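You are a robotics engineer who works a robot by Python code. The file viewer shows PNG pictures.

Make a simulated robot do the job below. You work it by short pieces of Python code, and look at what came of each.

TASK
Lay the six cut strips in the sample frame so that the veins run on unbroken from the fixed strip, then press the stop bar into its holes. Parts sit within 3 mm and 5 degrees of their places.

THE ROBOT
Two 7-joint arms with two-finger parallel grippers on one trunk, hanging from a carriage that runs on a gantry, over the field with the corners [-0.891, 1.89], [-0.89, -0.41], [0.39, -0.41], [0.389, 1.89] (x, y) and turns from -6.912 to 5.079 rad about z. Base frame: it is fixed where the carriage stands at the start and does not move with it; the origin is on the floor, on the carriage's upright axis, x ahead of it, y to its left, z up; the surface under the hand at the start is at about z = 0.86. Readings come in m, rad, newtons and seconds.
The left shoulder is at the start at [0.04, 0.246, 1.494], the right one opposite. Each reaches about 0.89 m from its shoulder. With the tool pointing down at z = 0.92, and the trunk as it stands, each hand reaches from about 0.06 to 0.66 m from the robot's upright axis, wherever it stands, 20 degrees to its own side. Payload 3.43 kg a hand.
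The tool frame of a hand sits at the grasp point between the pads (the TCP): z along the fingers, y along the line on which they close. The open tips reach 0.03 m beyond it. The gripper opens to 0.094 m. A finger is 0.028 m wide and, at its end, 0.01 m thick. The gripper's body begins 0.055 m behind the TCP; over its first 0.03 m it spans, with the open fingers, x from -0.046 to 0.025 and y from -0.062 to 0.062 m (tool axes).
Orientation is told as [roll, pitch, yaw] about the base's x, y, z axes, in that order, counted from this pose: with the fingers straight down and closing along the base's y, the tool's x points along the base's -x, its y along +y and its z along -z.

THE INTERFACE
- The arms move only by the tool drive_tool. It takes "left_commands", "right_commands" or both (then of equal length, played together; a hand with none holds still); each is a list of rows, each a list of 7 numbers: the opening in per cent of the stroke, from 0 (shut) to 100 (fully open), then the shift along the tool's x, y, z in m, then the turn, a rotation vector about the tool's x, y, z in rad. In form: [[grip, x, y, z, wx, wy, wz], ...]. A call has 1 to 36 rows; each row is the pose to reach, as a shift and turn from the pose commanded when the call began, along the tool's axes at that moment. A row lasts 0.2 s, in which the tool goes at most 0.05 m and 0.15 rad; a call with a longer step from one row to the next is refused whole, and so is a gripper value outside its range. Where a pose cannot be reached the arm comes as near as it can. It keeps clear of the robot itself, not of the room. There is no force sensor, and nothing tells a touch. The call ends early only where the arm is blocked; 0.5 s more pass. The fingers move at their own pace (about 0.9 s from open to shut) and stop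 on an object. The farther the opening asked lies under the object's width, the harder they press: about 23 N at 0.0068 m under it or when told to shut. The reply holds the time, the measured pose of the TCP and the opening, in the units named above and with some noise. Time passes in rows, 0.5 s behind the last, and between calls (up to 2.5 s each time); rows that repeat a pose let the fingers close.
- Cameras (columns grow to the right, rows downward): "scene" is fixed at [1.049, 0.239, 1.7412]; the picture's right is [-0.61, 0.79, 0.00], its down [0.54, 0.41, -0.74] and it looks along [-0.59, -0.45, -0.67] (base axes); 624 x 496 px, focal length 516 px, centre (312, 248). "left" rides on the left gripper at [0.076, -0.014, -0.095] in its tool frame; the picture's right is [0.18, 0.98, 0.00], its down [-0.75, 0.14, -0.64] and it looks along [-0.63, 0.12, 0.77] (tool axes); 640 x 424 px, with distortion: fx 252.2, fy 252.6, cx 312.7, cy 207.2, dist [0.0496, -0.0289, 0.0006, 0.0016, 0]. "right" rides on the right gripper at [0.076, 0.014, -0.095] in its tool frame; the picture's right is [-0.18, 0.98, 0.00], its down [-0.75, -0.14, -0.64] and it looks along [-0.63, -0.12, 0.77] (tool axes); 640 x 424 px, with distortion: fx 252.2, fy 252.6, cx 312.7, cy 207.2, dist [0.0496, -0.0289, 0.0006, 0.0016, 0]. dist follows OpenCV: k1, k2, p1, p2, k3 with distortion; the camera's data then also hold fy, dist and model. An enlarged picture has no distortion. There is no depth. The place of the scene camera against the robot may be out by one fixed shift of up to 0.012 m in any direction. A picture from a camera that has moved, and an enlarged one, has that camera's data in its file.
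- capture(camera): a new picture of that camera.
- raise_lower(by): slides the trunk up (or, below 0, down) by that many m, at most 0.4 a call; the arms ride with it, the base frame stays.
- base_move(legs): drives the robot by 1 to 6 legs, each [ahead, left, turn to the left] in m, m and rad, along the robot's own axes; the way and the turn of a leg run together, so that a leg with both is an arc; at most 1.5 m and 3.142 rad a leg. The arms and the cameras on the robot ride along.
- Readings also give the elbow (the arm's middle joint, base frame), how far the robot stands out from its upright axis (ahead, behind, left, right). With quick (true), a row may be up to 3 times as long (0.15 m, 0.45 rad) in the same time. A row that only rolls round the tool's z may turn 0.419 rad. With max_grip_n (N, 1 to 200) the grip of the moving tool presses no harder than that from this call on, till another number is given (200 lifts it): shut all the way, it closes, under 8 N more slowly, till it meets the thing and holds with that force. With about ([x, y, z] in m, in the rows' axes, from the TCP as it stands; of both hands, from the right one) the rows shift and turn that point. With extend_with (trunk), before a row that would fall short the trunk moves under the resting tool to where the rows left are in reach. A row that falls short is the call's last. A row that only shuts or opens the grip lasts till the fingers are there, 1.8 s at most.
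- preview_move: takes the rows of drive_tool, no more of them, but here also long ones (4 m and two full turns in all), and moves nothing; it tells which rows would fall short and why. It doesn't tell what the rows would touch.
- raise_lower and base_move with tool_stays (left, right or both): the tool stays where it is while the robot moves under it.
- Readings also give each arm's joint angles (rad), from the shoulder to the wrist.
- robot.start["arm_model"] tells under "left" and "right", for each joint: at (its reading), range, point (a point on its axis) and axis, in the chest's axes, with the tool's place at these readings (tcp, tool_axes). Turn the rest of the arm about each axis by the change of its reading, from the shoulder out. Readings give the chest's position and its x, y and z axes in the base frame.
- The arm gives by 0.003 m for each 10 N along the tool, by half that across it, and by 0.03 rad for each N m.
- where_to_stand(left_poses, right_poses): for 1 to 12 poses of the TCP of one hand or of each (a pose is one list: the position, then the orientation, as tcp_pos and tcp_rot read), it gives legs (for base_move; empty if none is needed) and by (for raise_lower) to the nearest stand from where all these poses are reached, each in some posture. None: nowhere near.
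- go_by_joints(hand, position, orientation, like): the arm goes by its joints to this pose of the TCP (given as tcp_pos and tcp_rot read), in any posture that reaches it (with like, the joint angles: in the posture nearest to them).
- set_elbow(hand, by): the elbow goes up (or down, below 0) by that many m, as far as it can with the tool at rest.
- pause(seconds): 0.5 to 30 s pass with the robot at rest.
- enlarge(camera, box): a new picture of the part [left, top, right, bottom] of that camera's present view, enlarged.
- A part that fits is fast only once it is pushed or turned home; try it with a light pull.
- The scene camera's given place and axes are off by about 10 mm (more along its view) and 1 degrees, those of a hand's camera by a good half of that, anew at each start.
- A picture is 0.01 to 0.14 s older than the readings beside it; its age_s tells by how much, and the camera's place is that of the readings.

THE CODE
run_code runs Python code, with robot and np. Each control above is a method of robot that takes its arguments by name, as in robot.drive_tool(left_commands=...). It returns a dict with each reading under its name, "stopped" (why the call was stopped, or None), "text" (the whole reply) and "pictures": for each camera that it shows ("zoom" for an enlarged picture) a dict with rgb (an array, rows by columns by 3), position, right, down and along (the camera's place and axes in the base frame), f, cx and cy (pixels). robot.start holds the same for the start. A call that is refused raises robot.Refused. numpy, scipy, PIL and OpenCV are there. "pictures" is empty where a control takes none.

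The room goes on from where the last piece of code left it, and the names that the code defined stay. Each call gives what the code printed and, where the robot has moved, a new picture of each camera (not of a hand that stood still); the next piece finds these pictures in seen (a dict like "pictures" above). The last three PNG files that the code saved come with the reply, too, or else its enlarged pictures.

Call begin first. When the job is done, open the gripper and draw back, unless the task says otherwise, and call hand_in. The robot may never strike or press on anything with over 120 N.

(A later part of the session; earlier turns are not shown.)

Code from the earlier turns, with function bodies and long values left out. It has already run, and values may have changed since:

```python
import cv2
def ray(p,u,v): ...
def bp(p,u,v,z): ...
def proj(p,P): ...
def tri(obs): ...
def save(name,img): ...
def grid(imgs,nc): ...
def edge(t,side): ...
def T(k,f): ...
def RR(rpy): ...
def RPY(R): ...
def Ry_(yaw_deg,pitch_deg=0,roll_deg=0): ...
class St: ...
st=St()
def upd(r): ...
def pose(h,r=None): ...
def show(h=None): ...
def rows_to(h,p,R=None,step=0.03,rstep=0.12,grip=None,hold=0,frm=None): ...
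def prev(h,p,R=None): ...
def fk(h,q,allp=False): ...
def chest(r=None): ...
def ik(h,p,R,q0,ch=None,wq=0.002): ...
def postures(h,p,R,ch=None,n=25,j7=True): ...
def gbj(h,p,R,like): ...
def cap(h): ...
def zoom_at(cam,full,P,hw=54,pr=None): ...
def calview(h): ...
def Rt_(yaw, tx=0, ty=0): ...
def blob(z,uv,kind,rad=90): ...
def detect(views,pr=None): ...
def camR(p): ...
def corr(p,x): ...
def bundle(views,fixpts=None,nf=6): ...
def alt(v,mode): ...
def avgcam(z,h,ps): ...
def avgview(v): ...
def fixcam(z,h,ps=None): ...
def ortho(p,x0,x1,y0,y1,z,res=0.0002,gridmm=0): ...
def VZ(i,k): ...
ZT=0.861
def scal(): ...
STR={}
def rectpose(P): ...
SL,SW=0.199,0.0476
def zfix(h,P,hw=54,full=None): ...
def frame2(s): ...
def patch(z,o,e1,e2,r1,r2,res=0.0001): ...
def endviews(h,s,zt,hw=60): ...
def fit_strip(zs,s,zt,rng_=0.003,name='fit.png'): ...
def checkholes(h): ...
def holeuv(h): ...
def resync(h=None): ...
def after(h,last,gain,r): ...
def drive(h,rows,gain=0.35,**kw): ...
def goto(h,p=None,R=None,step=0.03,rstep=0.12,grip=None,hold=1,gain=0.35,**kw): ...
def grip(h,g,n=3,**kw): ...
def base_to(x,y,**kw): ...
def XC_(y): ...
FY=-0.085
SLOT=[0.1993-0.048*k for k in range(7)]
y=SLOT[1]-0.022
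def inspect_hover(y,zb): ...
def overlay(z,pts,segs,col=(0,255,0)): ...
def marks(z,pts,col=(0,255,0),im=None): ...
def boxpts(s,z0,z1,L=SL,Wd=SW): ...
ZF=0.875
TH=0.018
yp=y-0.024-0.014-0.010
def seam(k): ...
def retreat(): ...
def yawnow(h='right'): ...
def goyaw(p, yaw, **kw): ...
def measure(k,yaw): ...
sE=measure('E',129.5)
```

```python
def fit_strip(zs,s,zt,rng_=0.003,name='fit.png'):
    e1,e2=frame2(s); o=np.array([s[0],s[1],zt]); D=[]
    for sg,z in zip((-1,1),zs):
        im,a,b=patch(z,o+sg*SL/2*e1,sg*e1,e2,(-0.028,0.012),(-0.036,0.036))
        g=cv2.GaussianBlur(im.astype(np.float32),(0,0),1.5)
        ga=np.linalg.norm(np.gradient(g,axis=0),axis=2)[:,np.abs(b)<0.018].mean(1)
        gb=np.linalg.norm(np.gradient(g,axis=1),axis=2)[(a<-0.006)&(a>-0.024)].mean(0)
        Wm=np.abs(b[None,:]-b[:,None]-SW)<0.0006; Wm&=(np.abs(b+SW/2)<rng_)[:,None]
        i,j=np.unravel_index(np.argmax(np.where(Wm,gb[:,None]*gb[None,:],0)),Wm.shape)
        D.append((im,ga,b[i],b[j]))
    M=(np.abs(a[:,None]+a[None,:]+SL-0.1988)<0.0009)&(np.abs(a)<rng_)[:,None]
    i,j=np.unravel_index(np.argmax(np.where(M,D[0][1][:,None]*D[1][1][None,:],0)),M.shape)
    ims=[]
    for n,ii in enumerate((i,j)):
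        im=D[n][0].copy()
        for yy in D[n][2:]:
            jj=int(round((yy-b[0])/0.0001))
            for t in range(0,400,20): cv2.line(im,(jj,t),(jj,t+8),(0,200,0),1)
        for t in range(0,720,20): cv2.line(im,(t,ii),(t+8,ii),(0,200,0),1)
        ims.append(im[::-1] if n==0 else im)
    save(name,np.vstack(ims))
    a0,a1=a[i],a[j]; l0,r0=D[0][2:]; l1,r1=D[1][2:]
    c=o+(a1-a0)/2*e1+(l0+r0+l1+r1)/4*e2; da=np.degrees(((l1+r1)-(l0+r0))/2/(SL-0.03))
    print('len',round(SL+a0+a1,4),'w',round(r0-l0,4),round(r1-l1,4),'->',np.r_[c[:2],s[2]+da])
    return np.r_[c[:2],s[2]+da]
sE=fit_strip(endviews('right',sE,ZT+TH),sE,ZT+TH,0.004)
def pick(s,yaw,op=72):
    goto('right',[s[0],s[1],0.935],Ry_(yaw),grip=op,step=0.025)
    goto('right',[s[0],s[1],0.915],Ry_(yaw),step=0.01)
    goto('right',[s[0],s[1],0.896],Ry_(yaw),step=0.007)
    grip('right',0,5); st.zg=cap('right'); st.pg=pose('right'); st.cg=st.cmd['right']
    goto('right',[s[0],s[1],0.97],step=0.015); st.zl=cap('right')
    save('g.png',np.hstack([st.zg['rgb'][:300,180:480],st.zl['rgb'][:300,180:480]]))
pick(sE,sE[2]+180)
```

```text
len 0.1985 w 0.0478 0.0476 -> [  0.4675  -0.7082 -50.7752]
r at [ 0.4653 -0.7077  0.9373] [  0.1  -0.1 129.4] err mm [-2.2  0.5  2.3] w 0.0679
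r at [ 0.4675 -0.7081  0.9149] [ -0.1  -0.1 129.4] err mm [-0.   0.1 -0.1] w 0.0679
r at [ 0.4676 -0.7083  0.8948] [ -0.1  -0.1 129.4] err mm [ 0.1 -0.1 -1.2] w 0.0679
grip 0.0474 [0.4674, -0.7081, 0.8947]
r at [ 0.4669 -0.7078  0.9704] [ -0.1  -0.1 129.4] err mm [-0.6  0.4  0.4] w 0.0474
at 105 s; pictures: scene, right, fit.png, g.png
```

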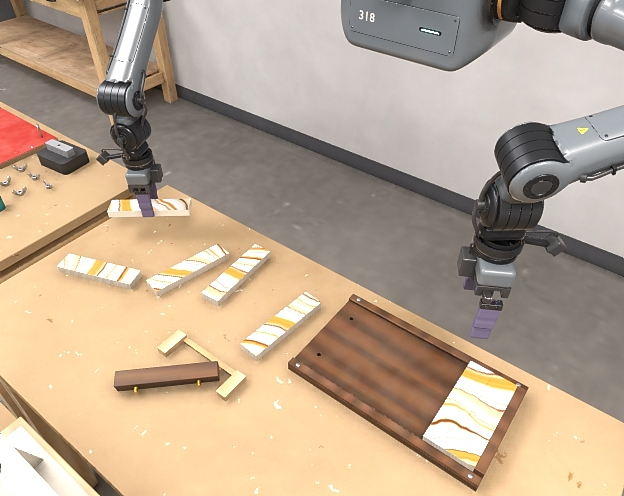

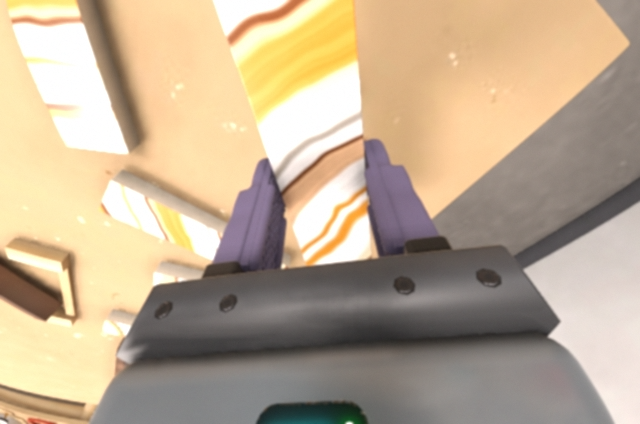

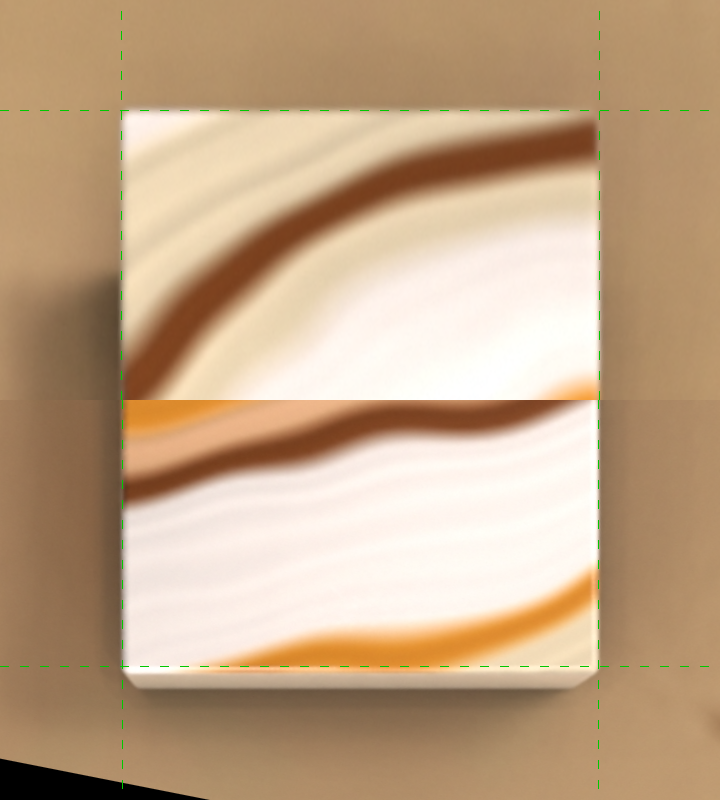

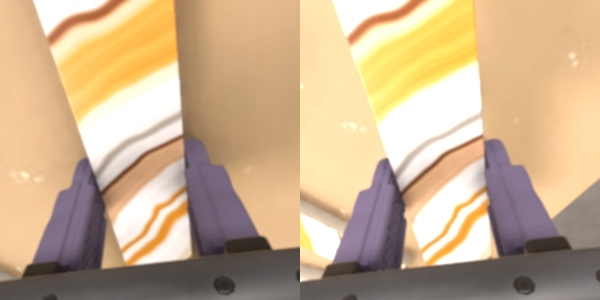

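```python
def hover(k,yaw):
    y=SLOT[k]-0.022; st.y=y; st.k=k; st.yaw=yaw+FY
    st.dz=(st.pg[0][2]+st.cg[0][2])/2-ZT
    goyaw([XC_(y),y,0.965],yaw+FY,step=0.03)
    goto('right',[XC_(y),y,0.888+st.dz],Ry_(yaw+FY),step=0.01)
    chk(0.888)
def chk(zb):
    y=st.y
    a=zfix('scene',np.array([0.569,y+0.01,zb+0.01]),52)
    P=boxpts([XC_(y),y,FY],zb,zb+TH)+boxpts([XC_(y),SLOT[st.k-1],FY],ZF,ZF+TH)
    z=cap('right')
    save('g.png',np.hstack([marks(a,P)[:424],st.zl['rgb'][:,180:480],z['rgb'][:,180:480]])); st.a=a
goto('right',[0.469,-0.42,0.98],Ry_(0),step=0.03,rstep=0.1)
base_to(0.04,0.12)
hover(2,0)
```

```text
r at [ 0.4693 -0.4216  0.9782] [-0.2  0.2 -0.2] err mm [ 0.3 -1.6 -1.8] w 0.0474
chest [0.0398, 0.1186, 1.5052] [0.0441, 0.1165, -0.006]
r at [0.4683 0.0818 0.9658] [ 0.1 -0.1 -0.3] err mm [-1.1  0.5  0.8] w 0.0474
r at [0.4687 0.0807 0.9227] [-0.1 -0.1 -0.3] err mm [-0.7 -0.6  0.6] w 0.0474
at 116 s; pictures: scene, right, left, g.png
```

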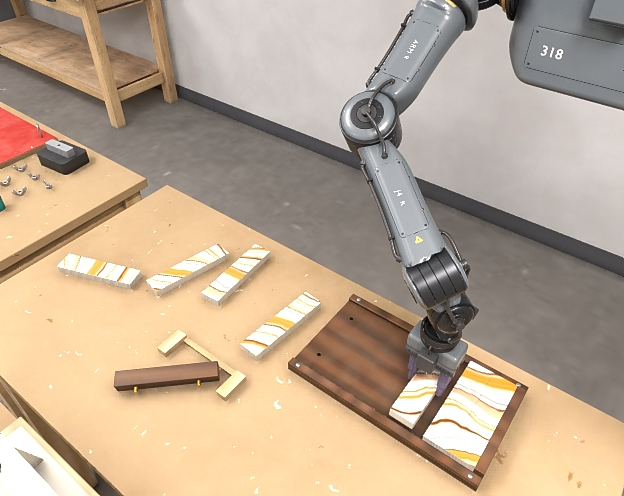

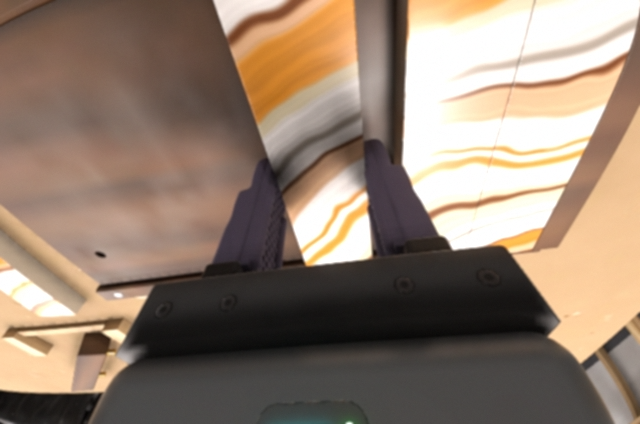

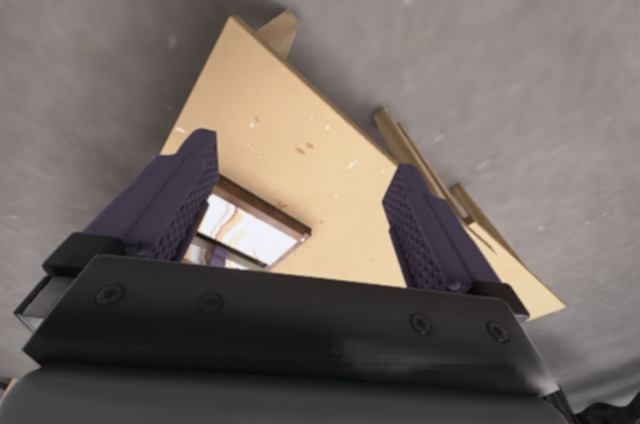

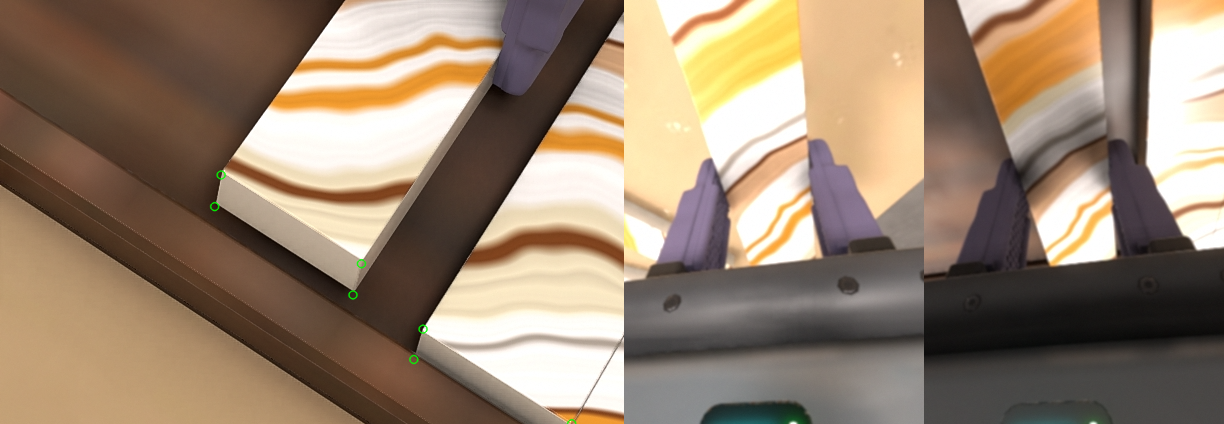

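```python
def lower(dx=0):
    y=st.y
    goto('right',[XC_(y)+dx,y,ZF+st.dz+0.0002],Ry_(st.yaw),step=0.003,gain=0.1); chk(ZF)
lower(0.0003)
```

```text
r at [0.471  0.0812 0.9096] [ 0.1 -0.1  0.2] err mm [ 1.3 -0.1  0.3] w 0.0474
at 118 s; pictures: scene, right, g.png
```

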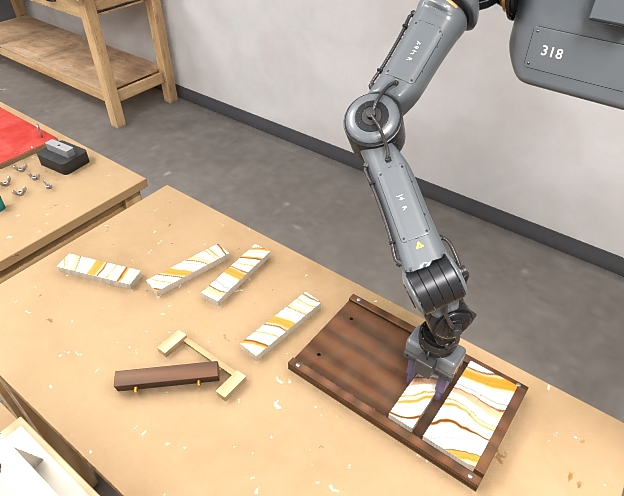

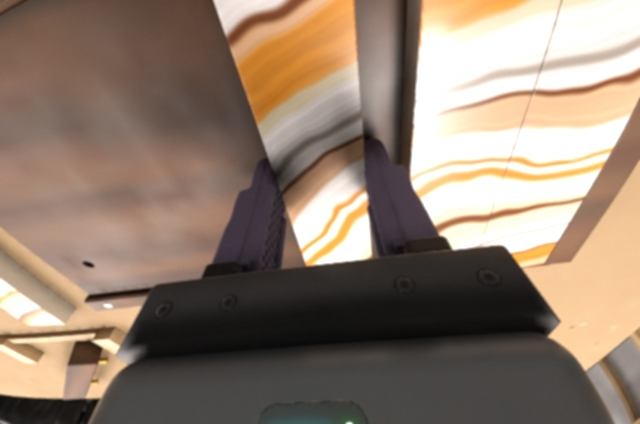

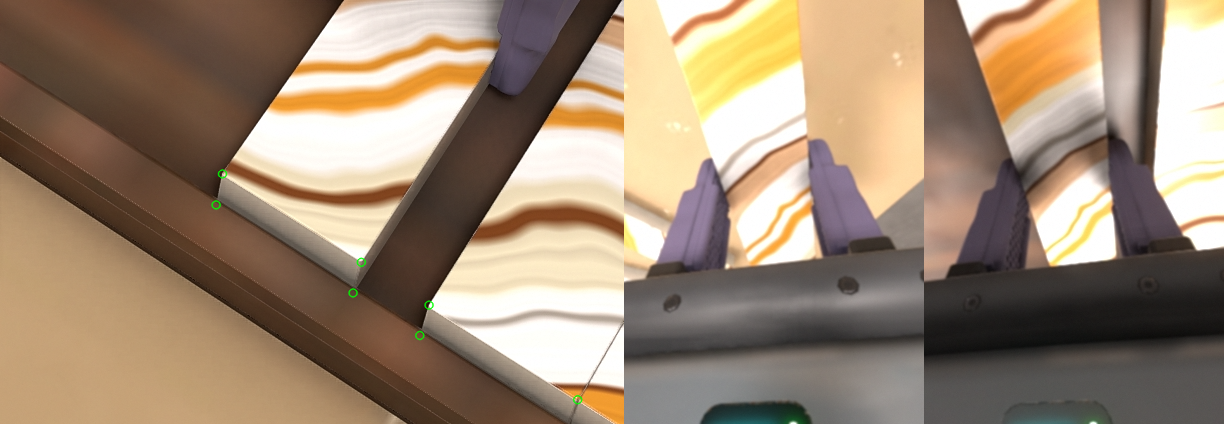

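```python
def release_push(over=0.001):
    y=st.y;k=st.k
    goto('right',st.cmd['right'][0]+[0,0,-0.0008],gain=0)
    grip('right',60,3)
    goto('right',st.cmd['right'][0]+[0,0,0.045],step=0.015)
    yp=y-0.024-0.014-0.010
    goto('right',[XC_(y),yp,0.955],Ry_(90+FY),grip=100,rstep=0.14)
    goto('right',[XC_(y),yp,0.925],Ry_(90+FY),step=0.012)
    goto('right',[XC_(y),yp,0.9097],Ry_(90+FY),step=0.006)
    goto('right',[XC_(y),SLOT[k]-0.038-0.003,0.9097],Ry_(90+FY),step=0.004,gain=0.1,hold=0)
    goto('right',[XC_(y),SLOT[k]-0.038+over,0.9097],Ry_(90+FY),step=0.0015,gain=0)
    return seam(k)
a,b=release_push()
```

```text
r at [0.4709 0.0809 0.9093] [ 0.1 -0.1  0.2] err mm [ 1.1 -0.4  0.7] w 0.0474
grip 0.0566 [0.4707, 0.081, 0.9092]
r at [0.4718 0.0796 0.9546] [ 0.1 -0.1  0.2] err mm [ 2.  -1.7  1. ] w 0.0566
r at [0.4692 0.0323 0.9549] [ 0.3  0.  90.1] err mm [-0.2 -1.  -0.1] w 0.0939
r at [0.4703 0.0339 0.925 ] [ 0.2 -0.1 90. ] err mm [0.9 0.6 0. ] w 0.0939
r at [0.4699 0.034  0.9107] [ 0.2  0.  90. ] err mm [0.5 0.7 1. ] w 0.0939
r at [0.4686 0.0622 0.9103] [ 0.2 -0.1 90. ] err mm [-0.8 -0.1  0.6] w 0.0939
r at [0.4687 0.0647 0.91  ] [-0.1 -0.2 90. ] err mm [-0.7 -1.6  0.3] w 0.0939
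at 128 s; pictures: scene, right, g.png
```

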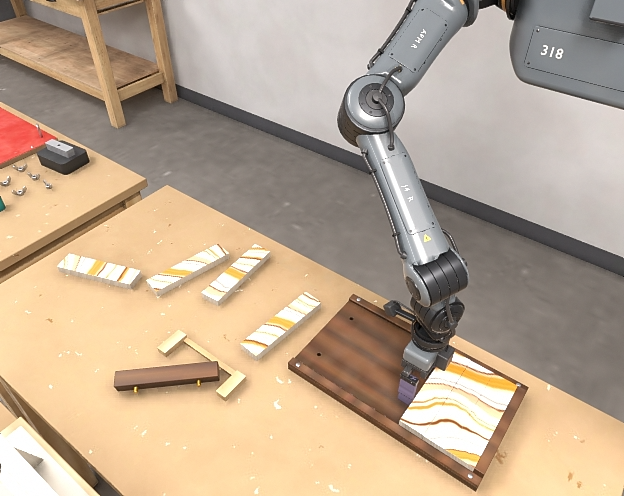

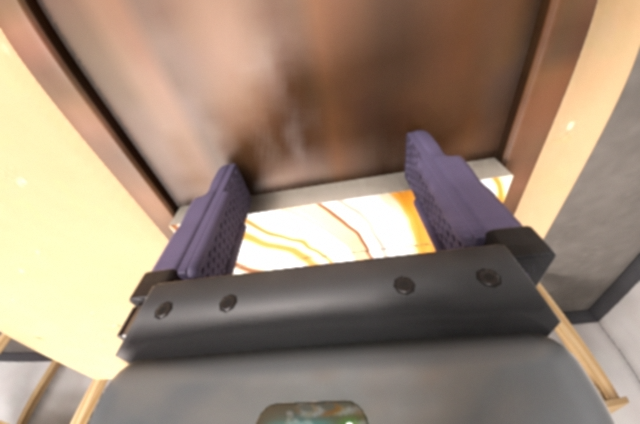

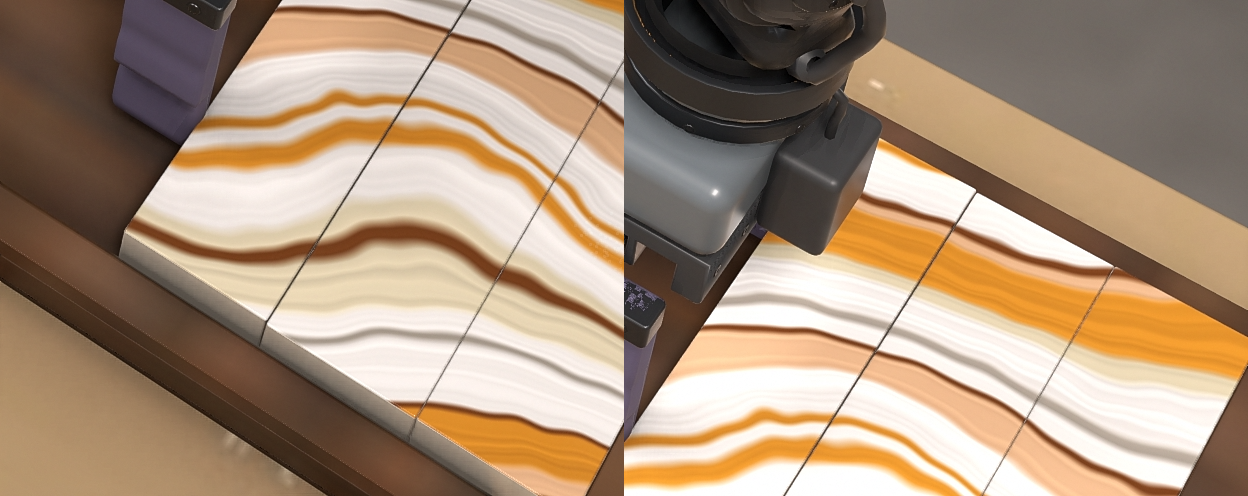

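```python
goto('right',st.cmd['right'][0]+[0,0.001,0],gain=0)
a,b=seam(2)
retreat()
goto('right',[0.44,-0.15,1.02],step=0.04)
base_to(0.10,-0.08)
STR['D'][:2]+=[-0.001,-0.004]
sD=measure('D',168.2); show('right')
```

```text
r at [0.468  0.0655 0.9091] [-0.1 -0.1 90. ] err mm [-1.4 -1.8 -0.6] w 0.0939
r at [0.4692 0.0586 0.9089] [-0.1 -0.2 90. ] err mm [-0.2 -0.7 -0.8] w 0.0939
r at [0.4683 0.0537 1.0087] [-0.1 -0.2 90. ] err mm [-1.  -1.5 -0.9] w 0.0939
r at [ 0.4386 -0.148   1.0204] [-0.1 -0.2 90. ] err mm [-1.4  2.   0.4] w 0.0939
chest [0.1018, -0.0798, 1.5054] [0.1042, -0.0795, 0.001]
r at [ 0.5572 -0.54    1.0212] [  0.1  -0.3 168.2] err mm [-1.5  1.1  1.2] w 0.0939
len 0.1997 w 0.048 0.0478 -> [  0.5147  -0.5324 -12.0766]
right [ 0.5572 -0.54    1.0212] [  0.06  -0.29 168.22] w 0.0939 q [1.496, 1.0, -2.197, 1.435, -0.883, 0.047, -0.901]
at 138 s; pictures: scene, right, left, g.png, fit.png
```

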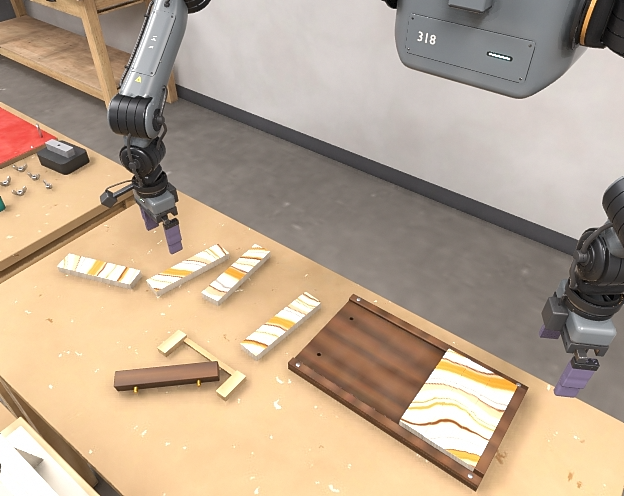

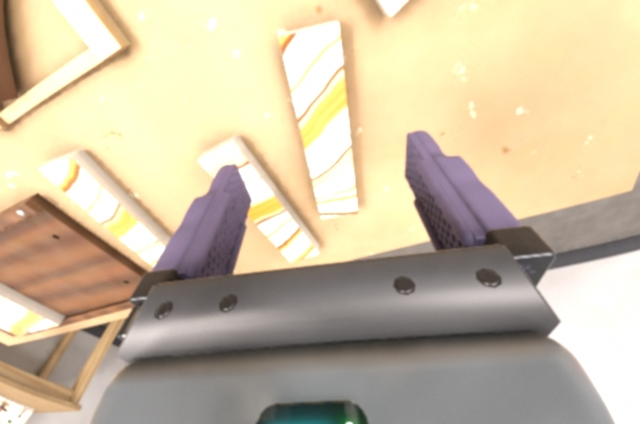

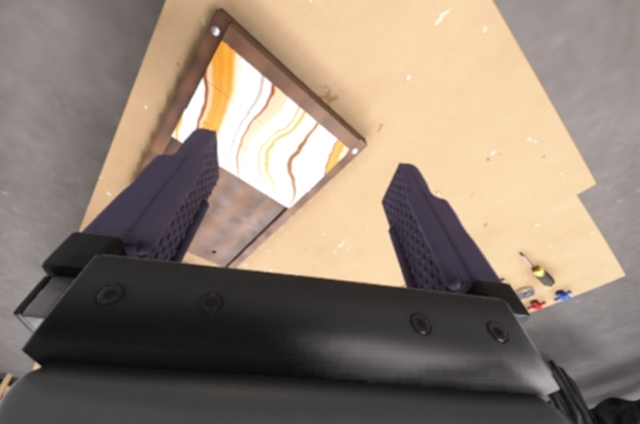

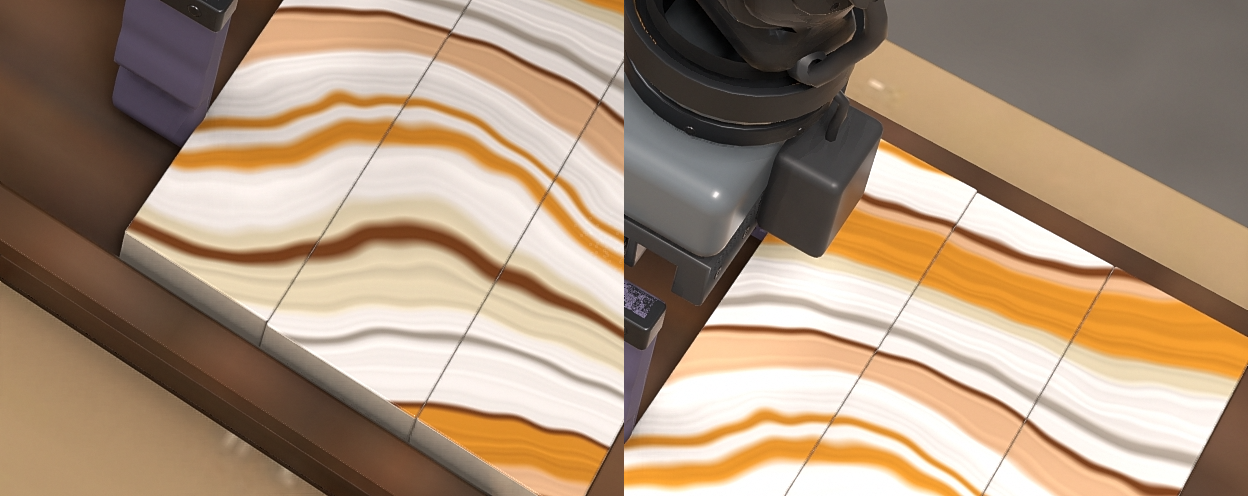

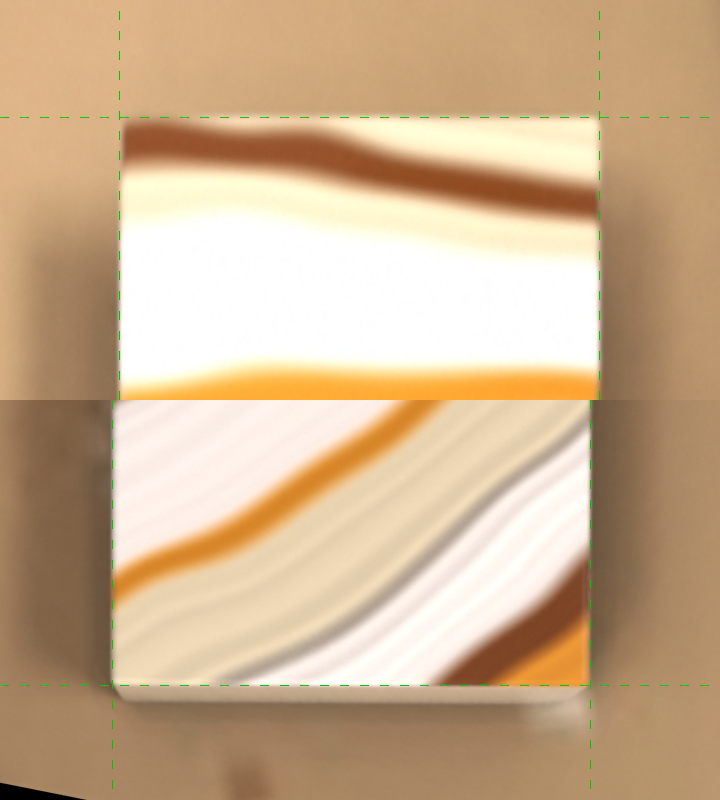

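```python
pick(sD,sD[2]+180)
goyaw([0.47,-0.30,0.98],0,step=0.03,rstep=0.1)
base_to(0.04,0.08)
hover(3,0)
```

```text
r at [ 0.5141 -0.5327  0.9353] [  0.2  -0.2 168.1] err mm [-0.6 -0.3  0.3] w 0.0681
r at [ 0.5145 -0.5326  0.9137] [  0.1  -0.2 168.2] err mm [-0.2 -0.2 -1.3] w 0.0681
r at [ 0.5159 -0.5319  0.8956] [ -0.3   0.1 167.6] err mm [ 1.2  0.5 -0.4] w 0.0681
grip 0.0474 [0.516, -0.5319, 0.8956]
r at [ 0.513  -0.5323  0.9706] [ -0.3   0.  167.6] err mm [-1.7  0.1  0.6] w 0.0474
r at [ 0.4925 -0.4169  0.9739] [-0.1  0.1 84. ] err mm [ 0.5 -0.7 -1.2] w 0.0474
r at [ 0.4685 -0.3002  0.9786] [-0.1  0.2  0.1] err mm [-1.5 -0.2 -1.4] w 0.0474
chest [0.041, 0.0815, 1.4992] [0.0374, 0.0831, 0.002]
r at [0.471  0.0316 0.9653] [0.  0.3 0.3] err mm [ 1.7 -1.7  0.3] w 0.0474
r at [0.4693 0.0321 0.9224] [ 0.2 -0.1 -0.1] err mm [ 0.  -1.2 -0.3] w 0.0474
at 158 s; pictures: scene, right, left, g.png
```

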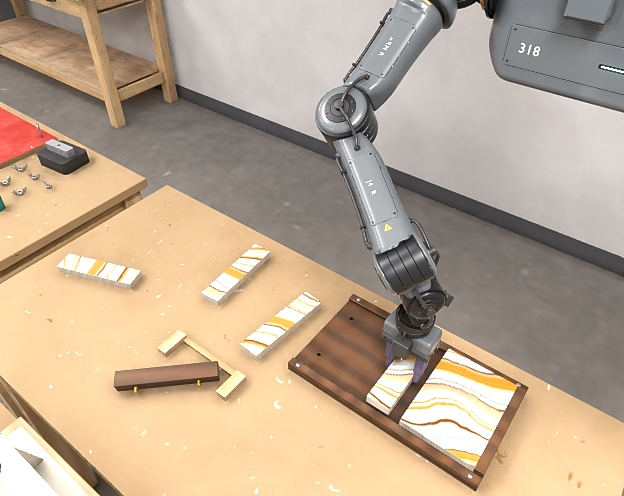

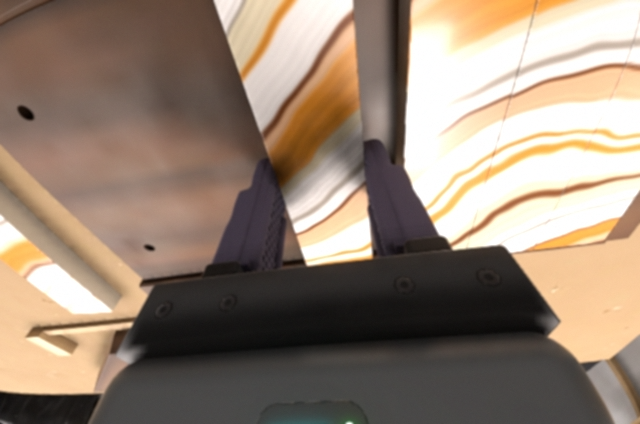

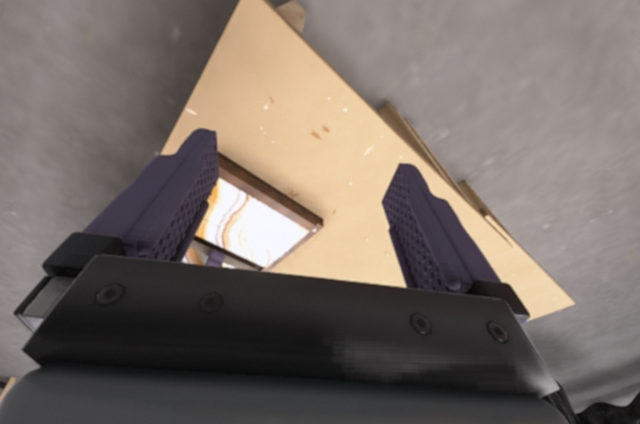

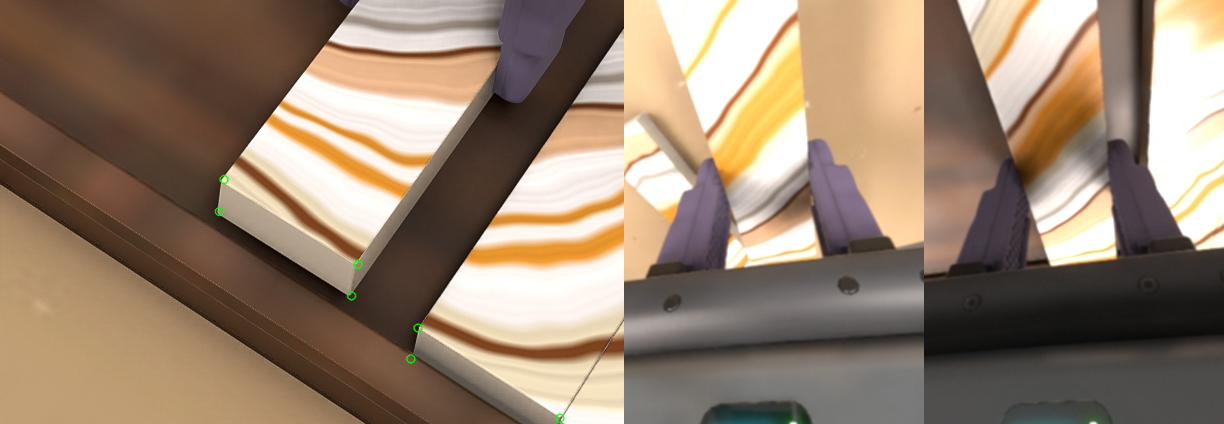

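```python
lower(-0.0003)
```

```text
r at [0.4698 0.0329 0.9093] [ 0.1  0.1 -0.3] err mm [ 0.8 -0.4 -0.6] w 0.0474
at 159 s; pictures: scene, right, g.png
```

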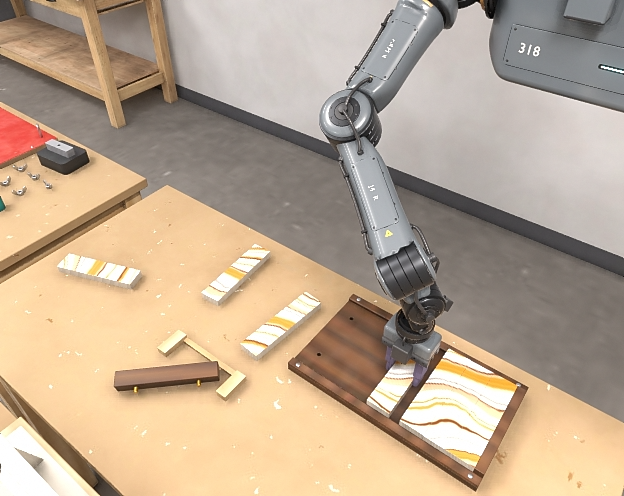

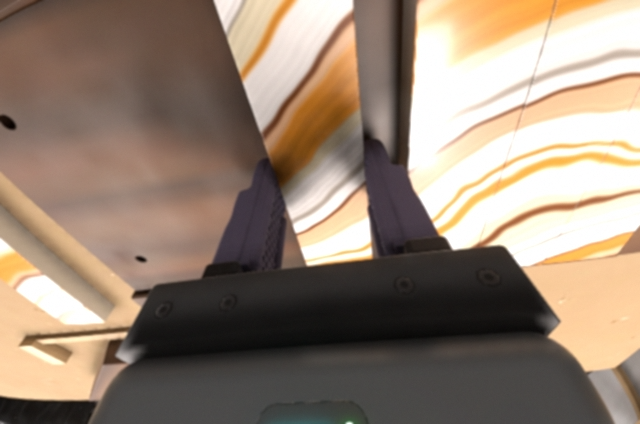

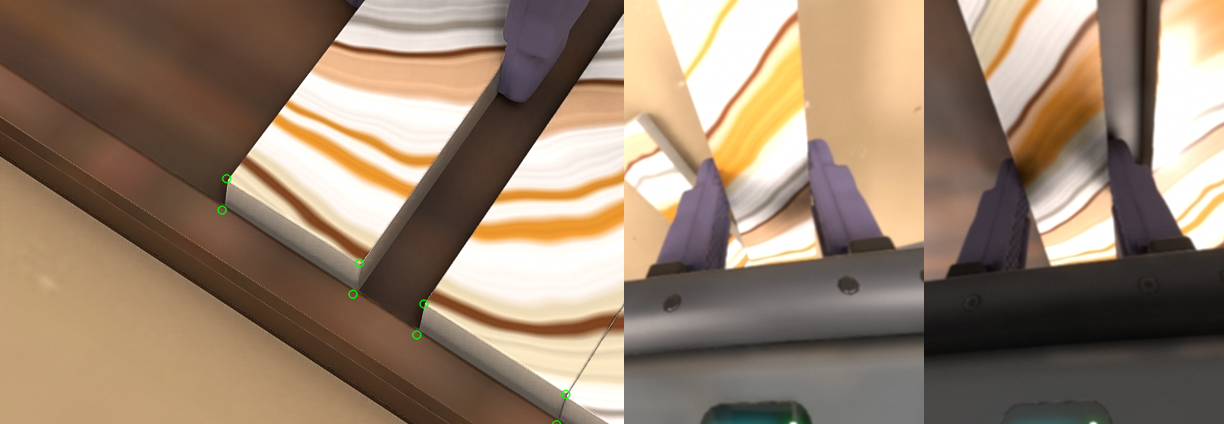

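```python
a,b=release_push(0.002)
```

```text
r at [0.4699 0.0329 0.9093] [ 0.1  0.1 -0.3] err mm [ 0.8 -0.4  0.2] w 0.0474
grip 0.0565 [0.4676, 0.032, 0.9098]
r at [0.4691 0.0323 0.9533] [ 0.1 -0.1 -0.4] err mm [ 0.  -1.  -0.8] w 0.0565
r at [ 0.4693 -0.0147  0.956 ] [ 0.2 -0.1 90.1] err mm [0. 0. 1.] w 0.0937
r at [ 0.4673 -0.0134  0.9242] [ 0.2  0.1 90. ] err mm [-2.   1.3 -0.8] w 0.0937
r at [ 0.4703 -0.0155  0.9111] [ 0.2  0.1 90.1] err mm [ 1.  -0.8  1.4] w 0.0937
r at [0.4676 0.0149 0.9087] [ 0.2  0.1 90. ] err mm [-1.7  0.6 -1. ] w 0.0937
r at [0.469  0.0178 0.9094] [ 0.2  0.2 90.1] err mm [-0.3 -1.5 -0.3] w 0.0936
at 170 s; pictures: scene, right, g.png
```

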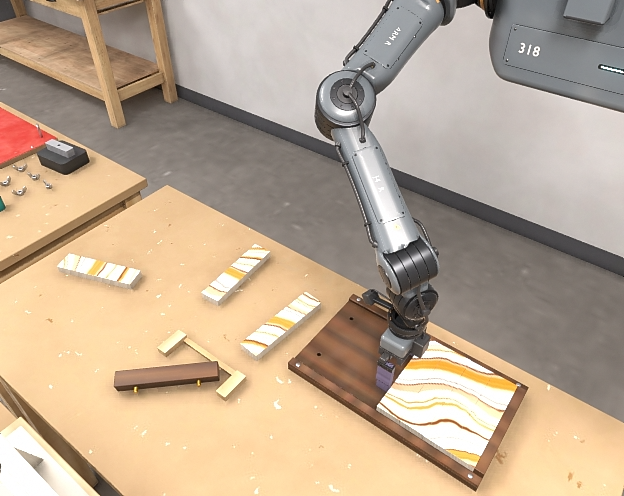

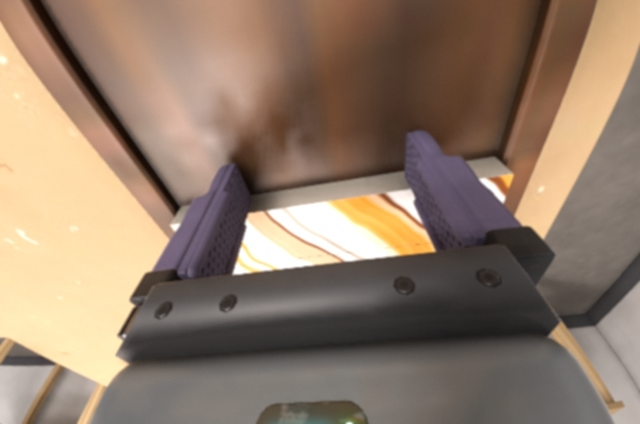

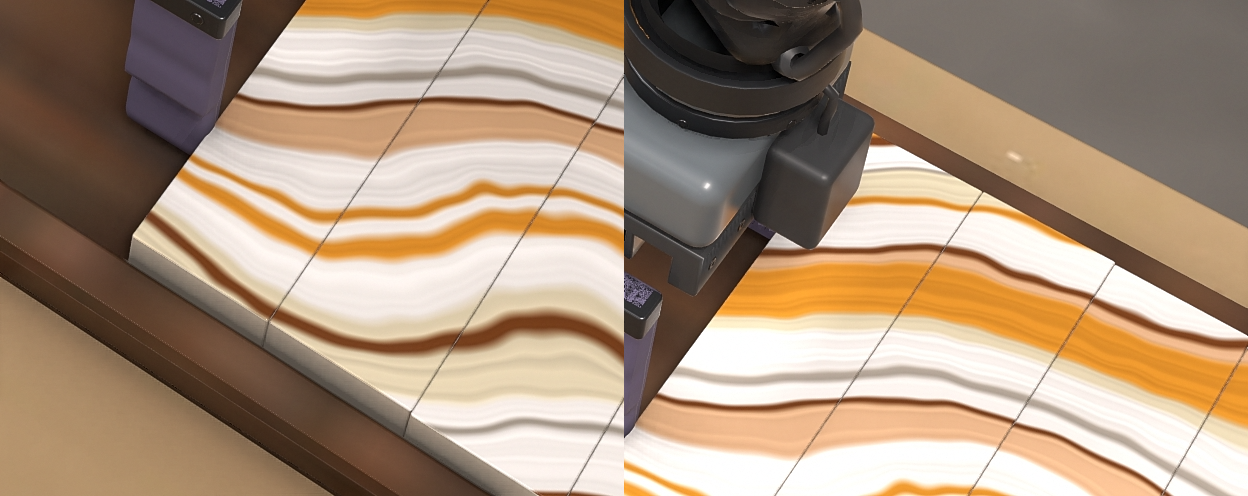

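```python
retreat()
STR['A'][:2]+=[-0.001,-0.001]
sA=measure('A',174.7); show('right')
```

```text
r at [0.4698 0.0111 0.9109] [ 0.1  0.1 90.1] err mm [ 0.5 -0.2  1.2] w 0.0937
r at [0.4695 0.008  1.0108] [-0.2 -0.1 90. ] err mm [0.2 0.7 1. ] w 0.0937
r at [ 0.5555 -0.2448  1.0213] [ -0.1   0.1 174.8] err mm [-0.7  0.3  1.3] w 0.0937
len 0.1997 w 0.0481 0.0479 -> [ 0.5116 -0.242  -5.5285]
right [ 0.5555 -0.2448  1.0213] [ -0.11   0.06 174.75] w 0.0937 q [1.491, 0.681, -2.185, 1.365, -0.904, 0.065, -0.752]
at 175 s; pictures: scene, right, fit.png
```

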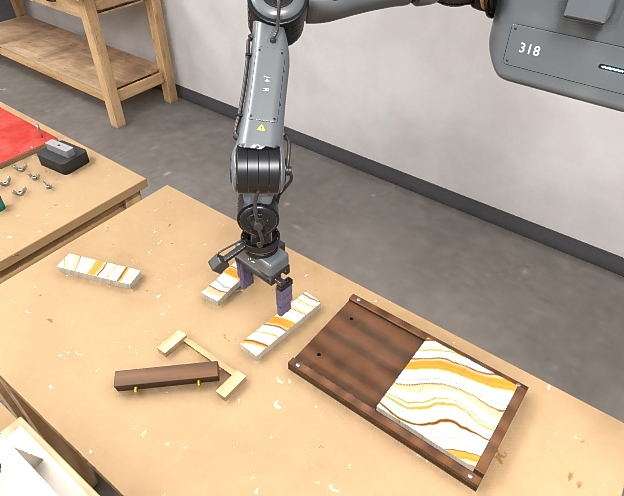

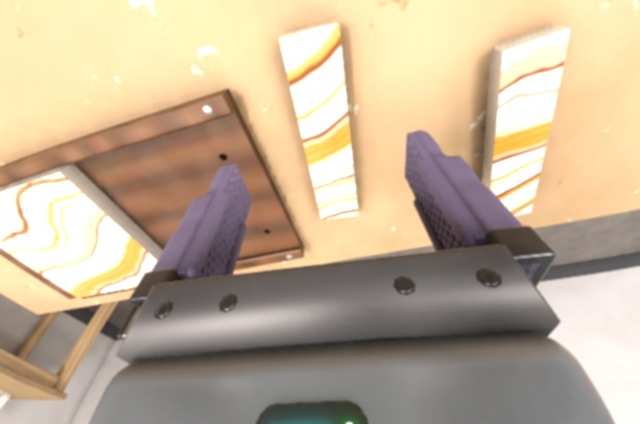

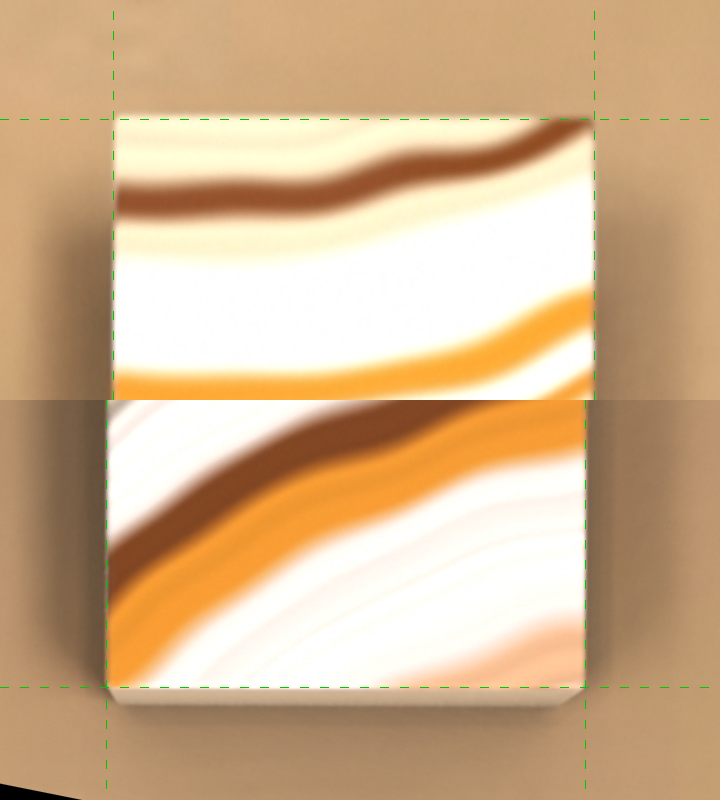

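```python
pick(sA,sA[2]+180)
goyaw([0.47,-0.12,0.98],0,step=0.03,rstep=0.1)
hover(4,0)
```

```text
r at [ 0.5112 -0.2428  0.9343] [  0.   -0.1 174.2] err mm [-0.4 -0.8 -0.7] w 0.0682
r at [ 0.5105 -0.2433  0.9137] [  0.   -0.1 174.2] err mm [-1.1 -1.3 -1.3] w 0.0682
r at [ 0.5126 -0.2415  0.8964] [  0.1   0.  174.2] err mm [1.  0.5 0.4] w 0.0682
grip 0.0474 [0.5126, -0.2414, 0.8964]
r at [ 0.5108 -0.2417  0.9693] [ -0.1   0.  174.2] err mm [-0.8  0.3 -0.7] w 0.0474
r at [ 0.4891 -0.1793  0.9744] [-0.2  0.1 87.3] err mm [-1.6  1.6 -0.5] w 0.0474
r at [ 0.4705 -0.1206  0.9809] [ 0.2 -0.2 -0.1] err mm [ 0.5 -0.6  0.9] w 0.0474
r at [ 0.4691 -0.0153  0.9643] [ 0.2 -0.2 -0. ] err mm [-0.1 -0.6 -0.7] w 0.0474
r at [ 0.4678 -0.0152  0.9236] [ 0.2 -0.2 -0. ] err mm [-1.4 -0.5  0.3] w 0.0474
at 192 s; pictures: scene, right, g.png
```

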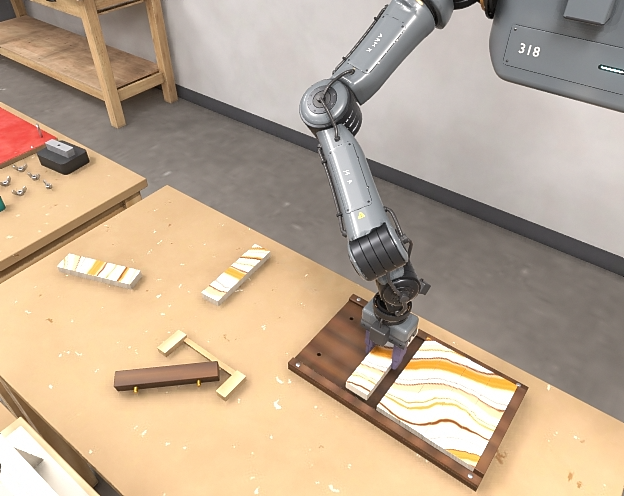

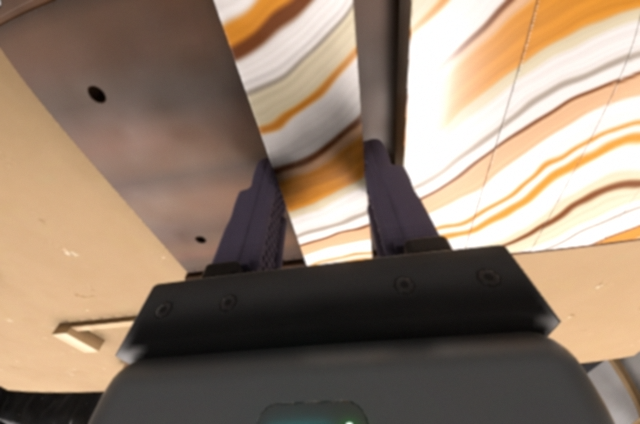

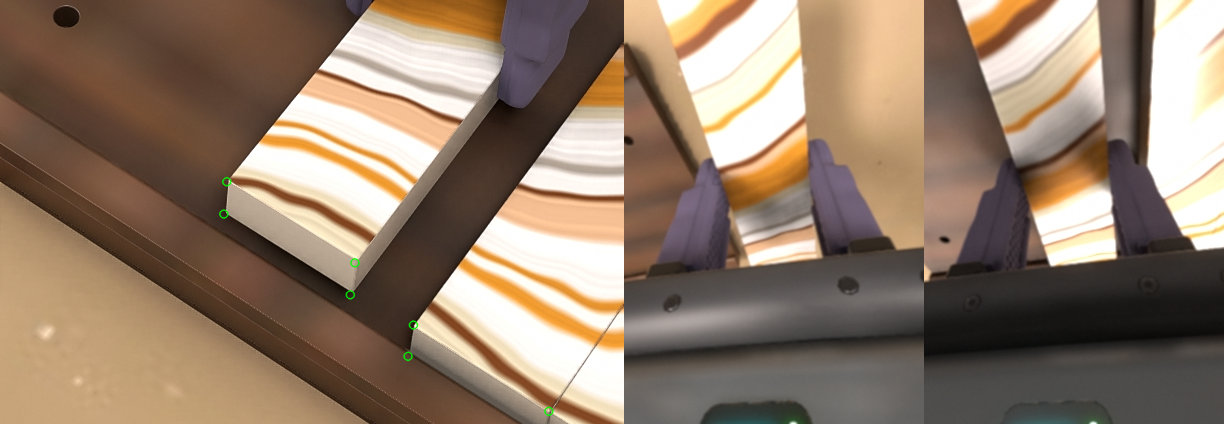

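```python
lower(0.0002)
```

```text
r at [ 0.4694 -0.0153  0.91  ] [-0.2  0.2  0.1] err mm [-0.  -0.6 -0.5] w 0.0474
at 193 s; pictures: scene, right, g.png
```

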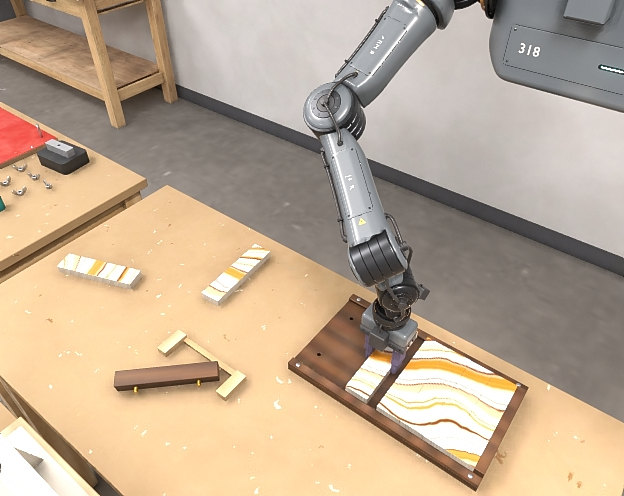

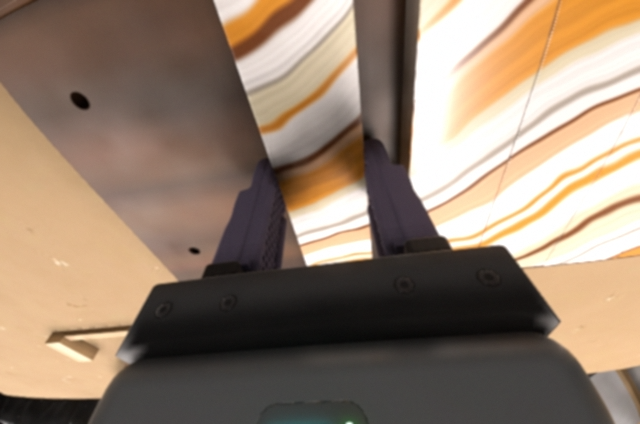

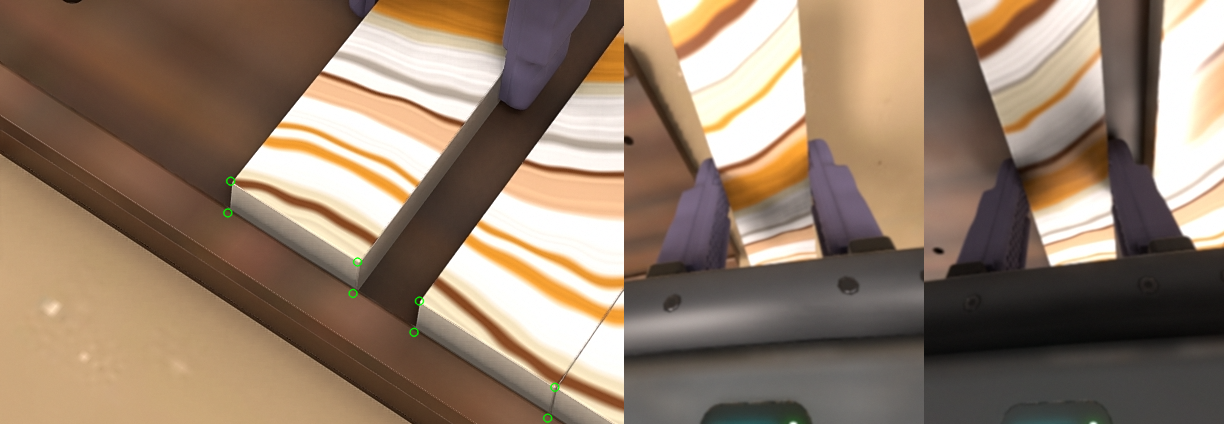

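```python
a,b=release_push(0.002)
```

```text
r at [ 0.4689 -0.0149  0.9097] [-0.1  0.2  0.1] err mm [-0.5 -0.1  0.1] w 0.0474
grip 0.0564 [0.4689, -0.0149, 0.9097]
r at [ 0.4694 -0.015   0.9551] [-0.2  0.1  0.1] err mm [-0.  -0.2  0.5] w 0.0564
r at [ 0.4698 -0.0628  0.9538] [-0.1  0.2 90. ] err mm [ 0.6 -0.1 -1.2] w 0.0939
r at [ 0.4692 -0.0637  0.9245] [-0.1  0.2 90. ] err mm [-0.  -1.  -0.5] w 0.0939
r at [ 0.4697 -0.062   0.9099] [-0.1  0.2 90. ] err mm [0.5 0.7 0.2] w 0.0939
r at [ 0.4683 -0.0335  0.9096] [ 0.2 -0.3 89.9] err mm [-0.9  0.2 -0.1] w 0.0939
r at [ 0.4706 -0.0303  0.9089] [ 0.2  0.1 90.1] err mm [ 1.4 -1.6 -0.8] w 0.0938
at 204 s; pictures: scene, right, g.png
```

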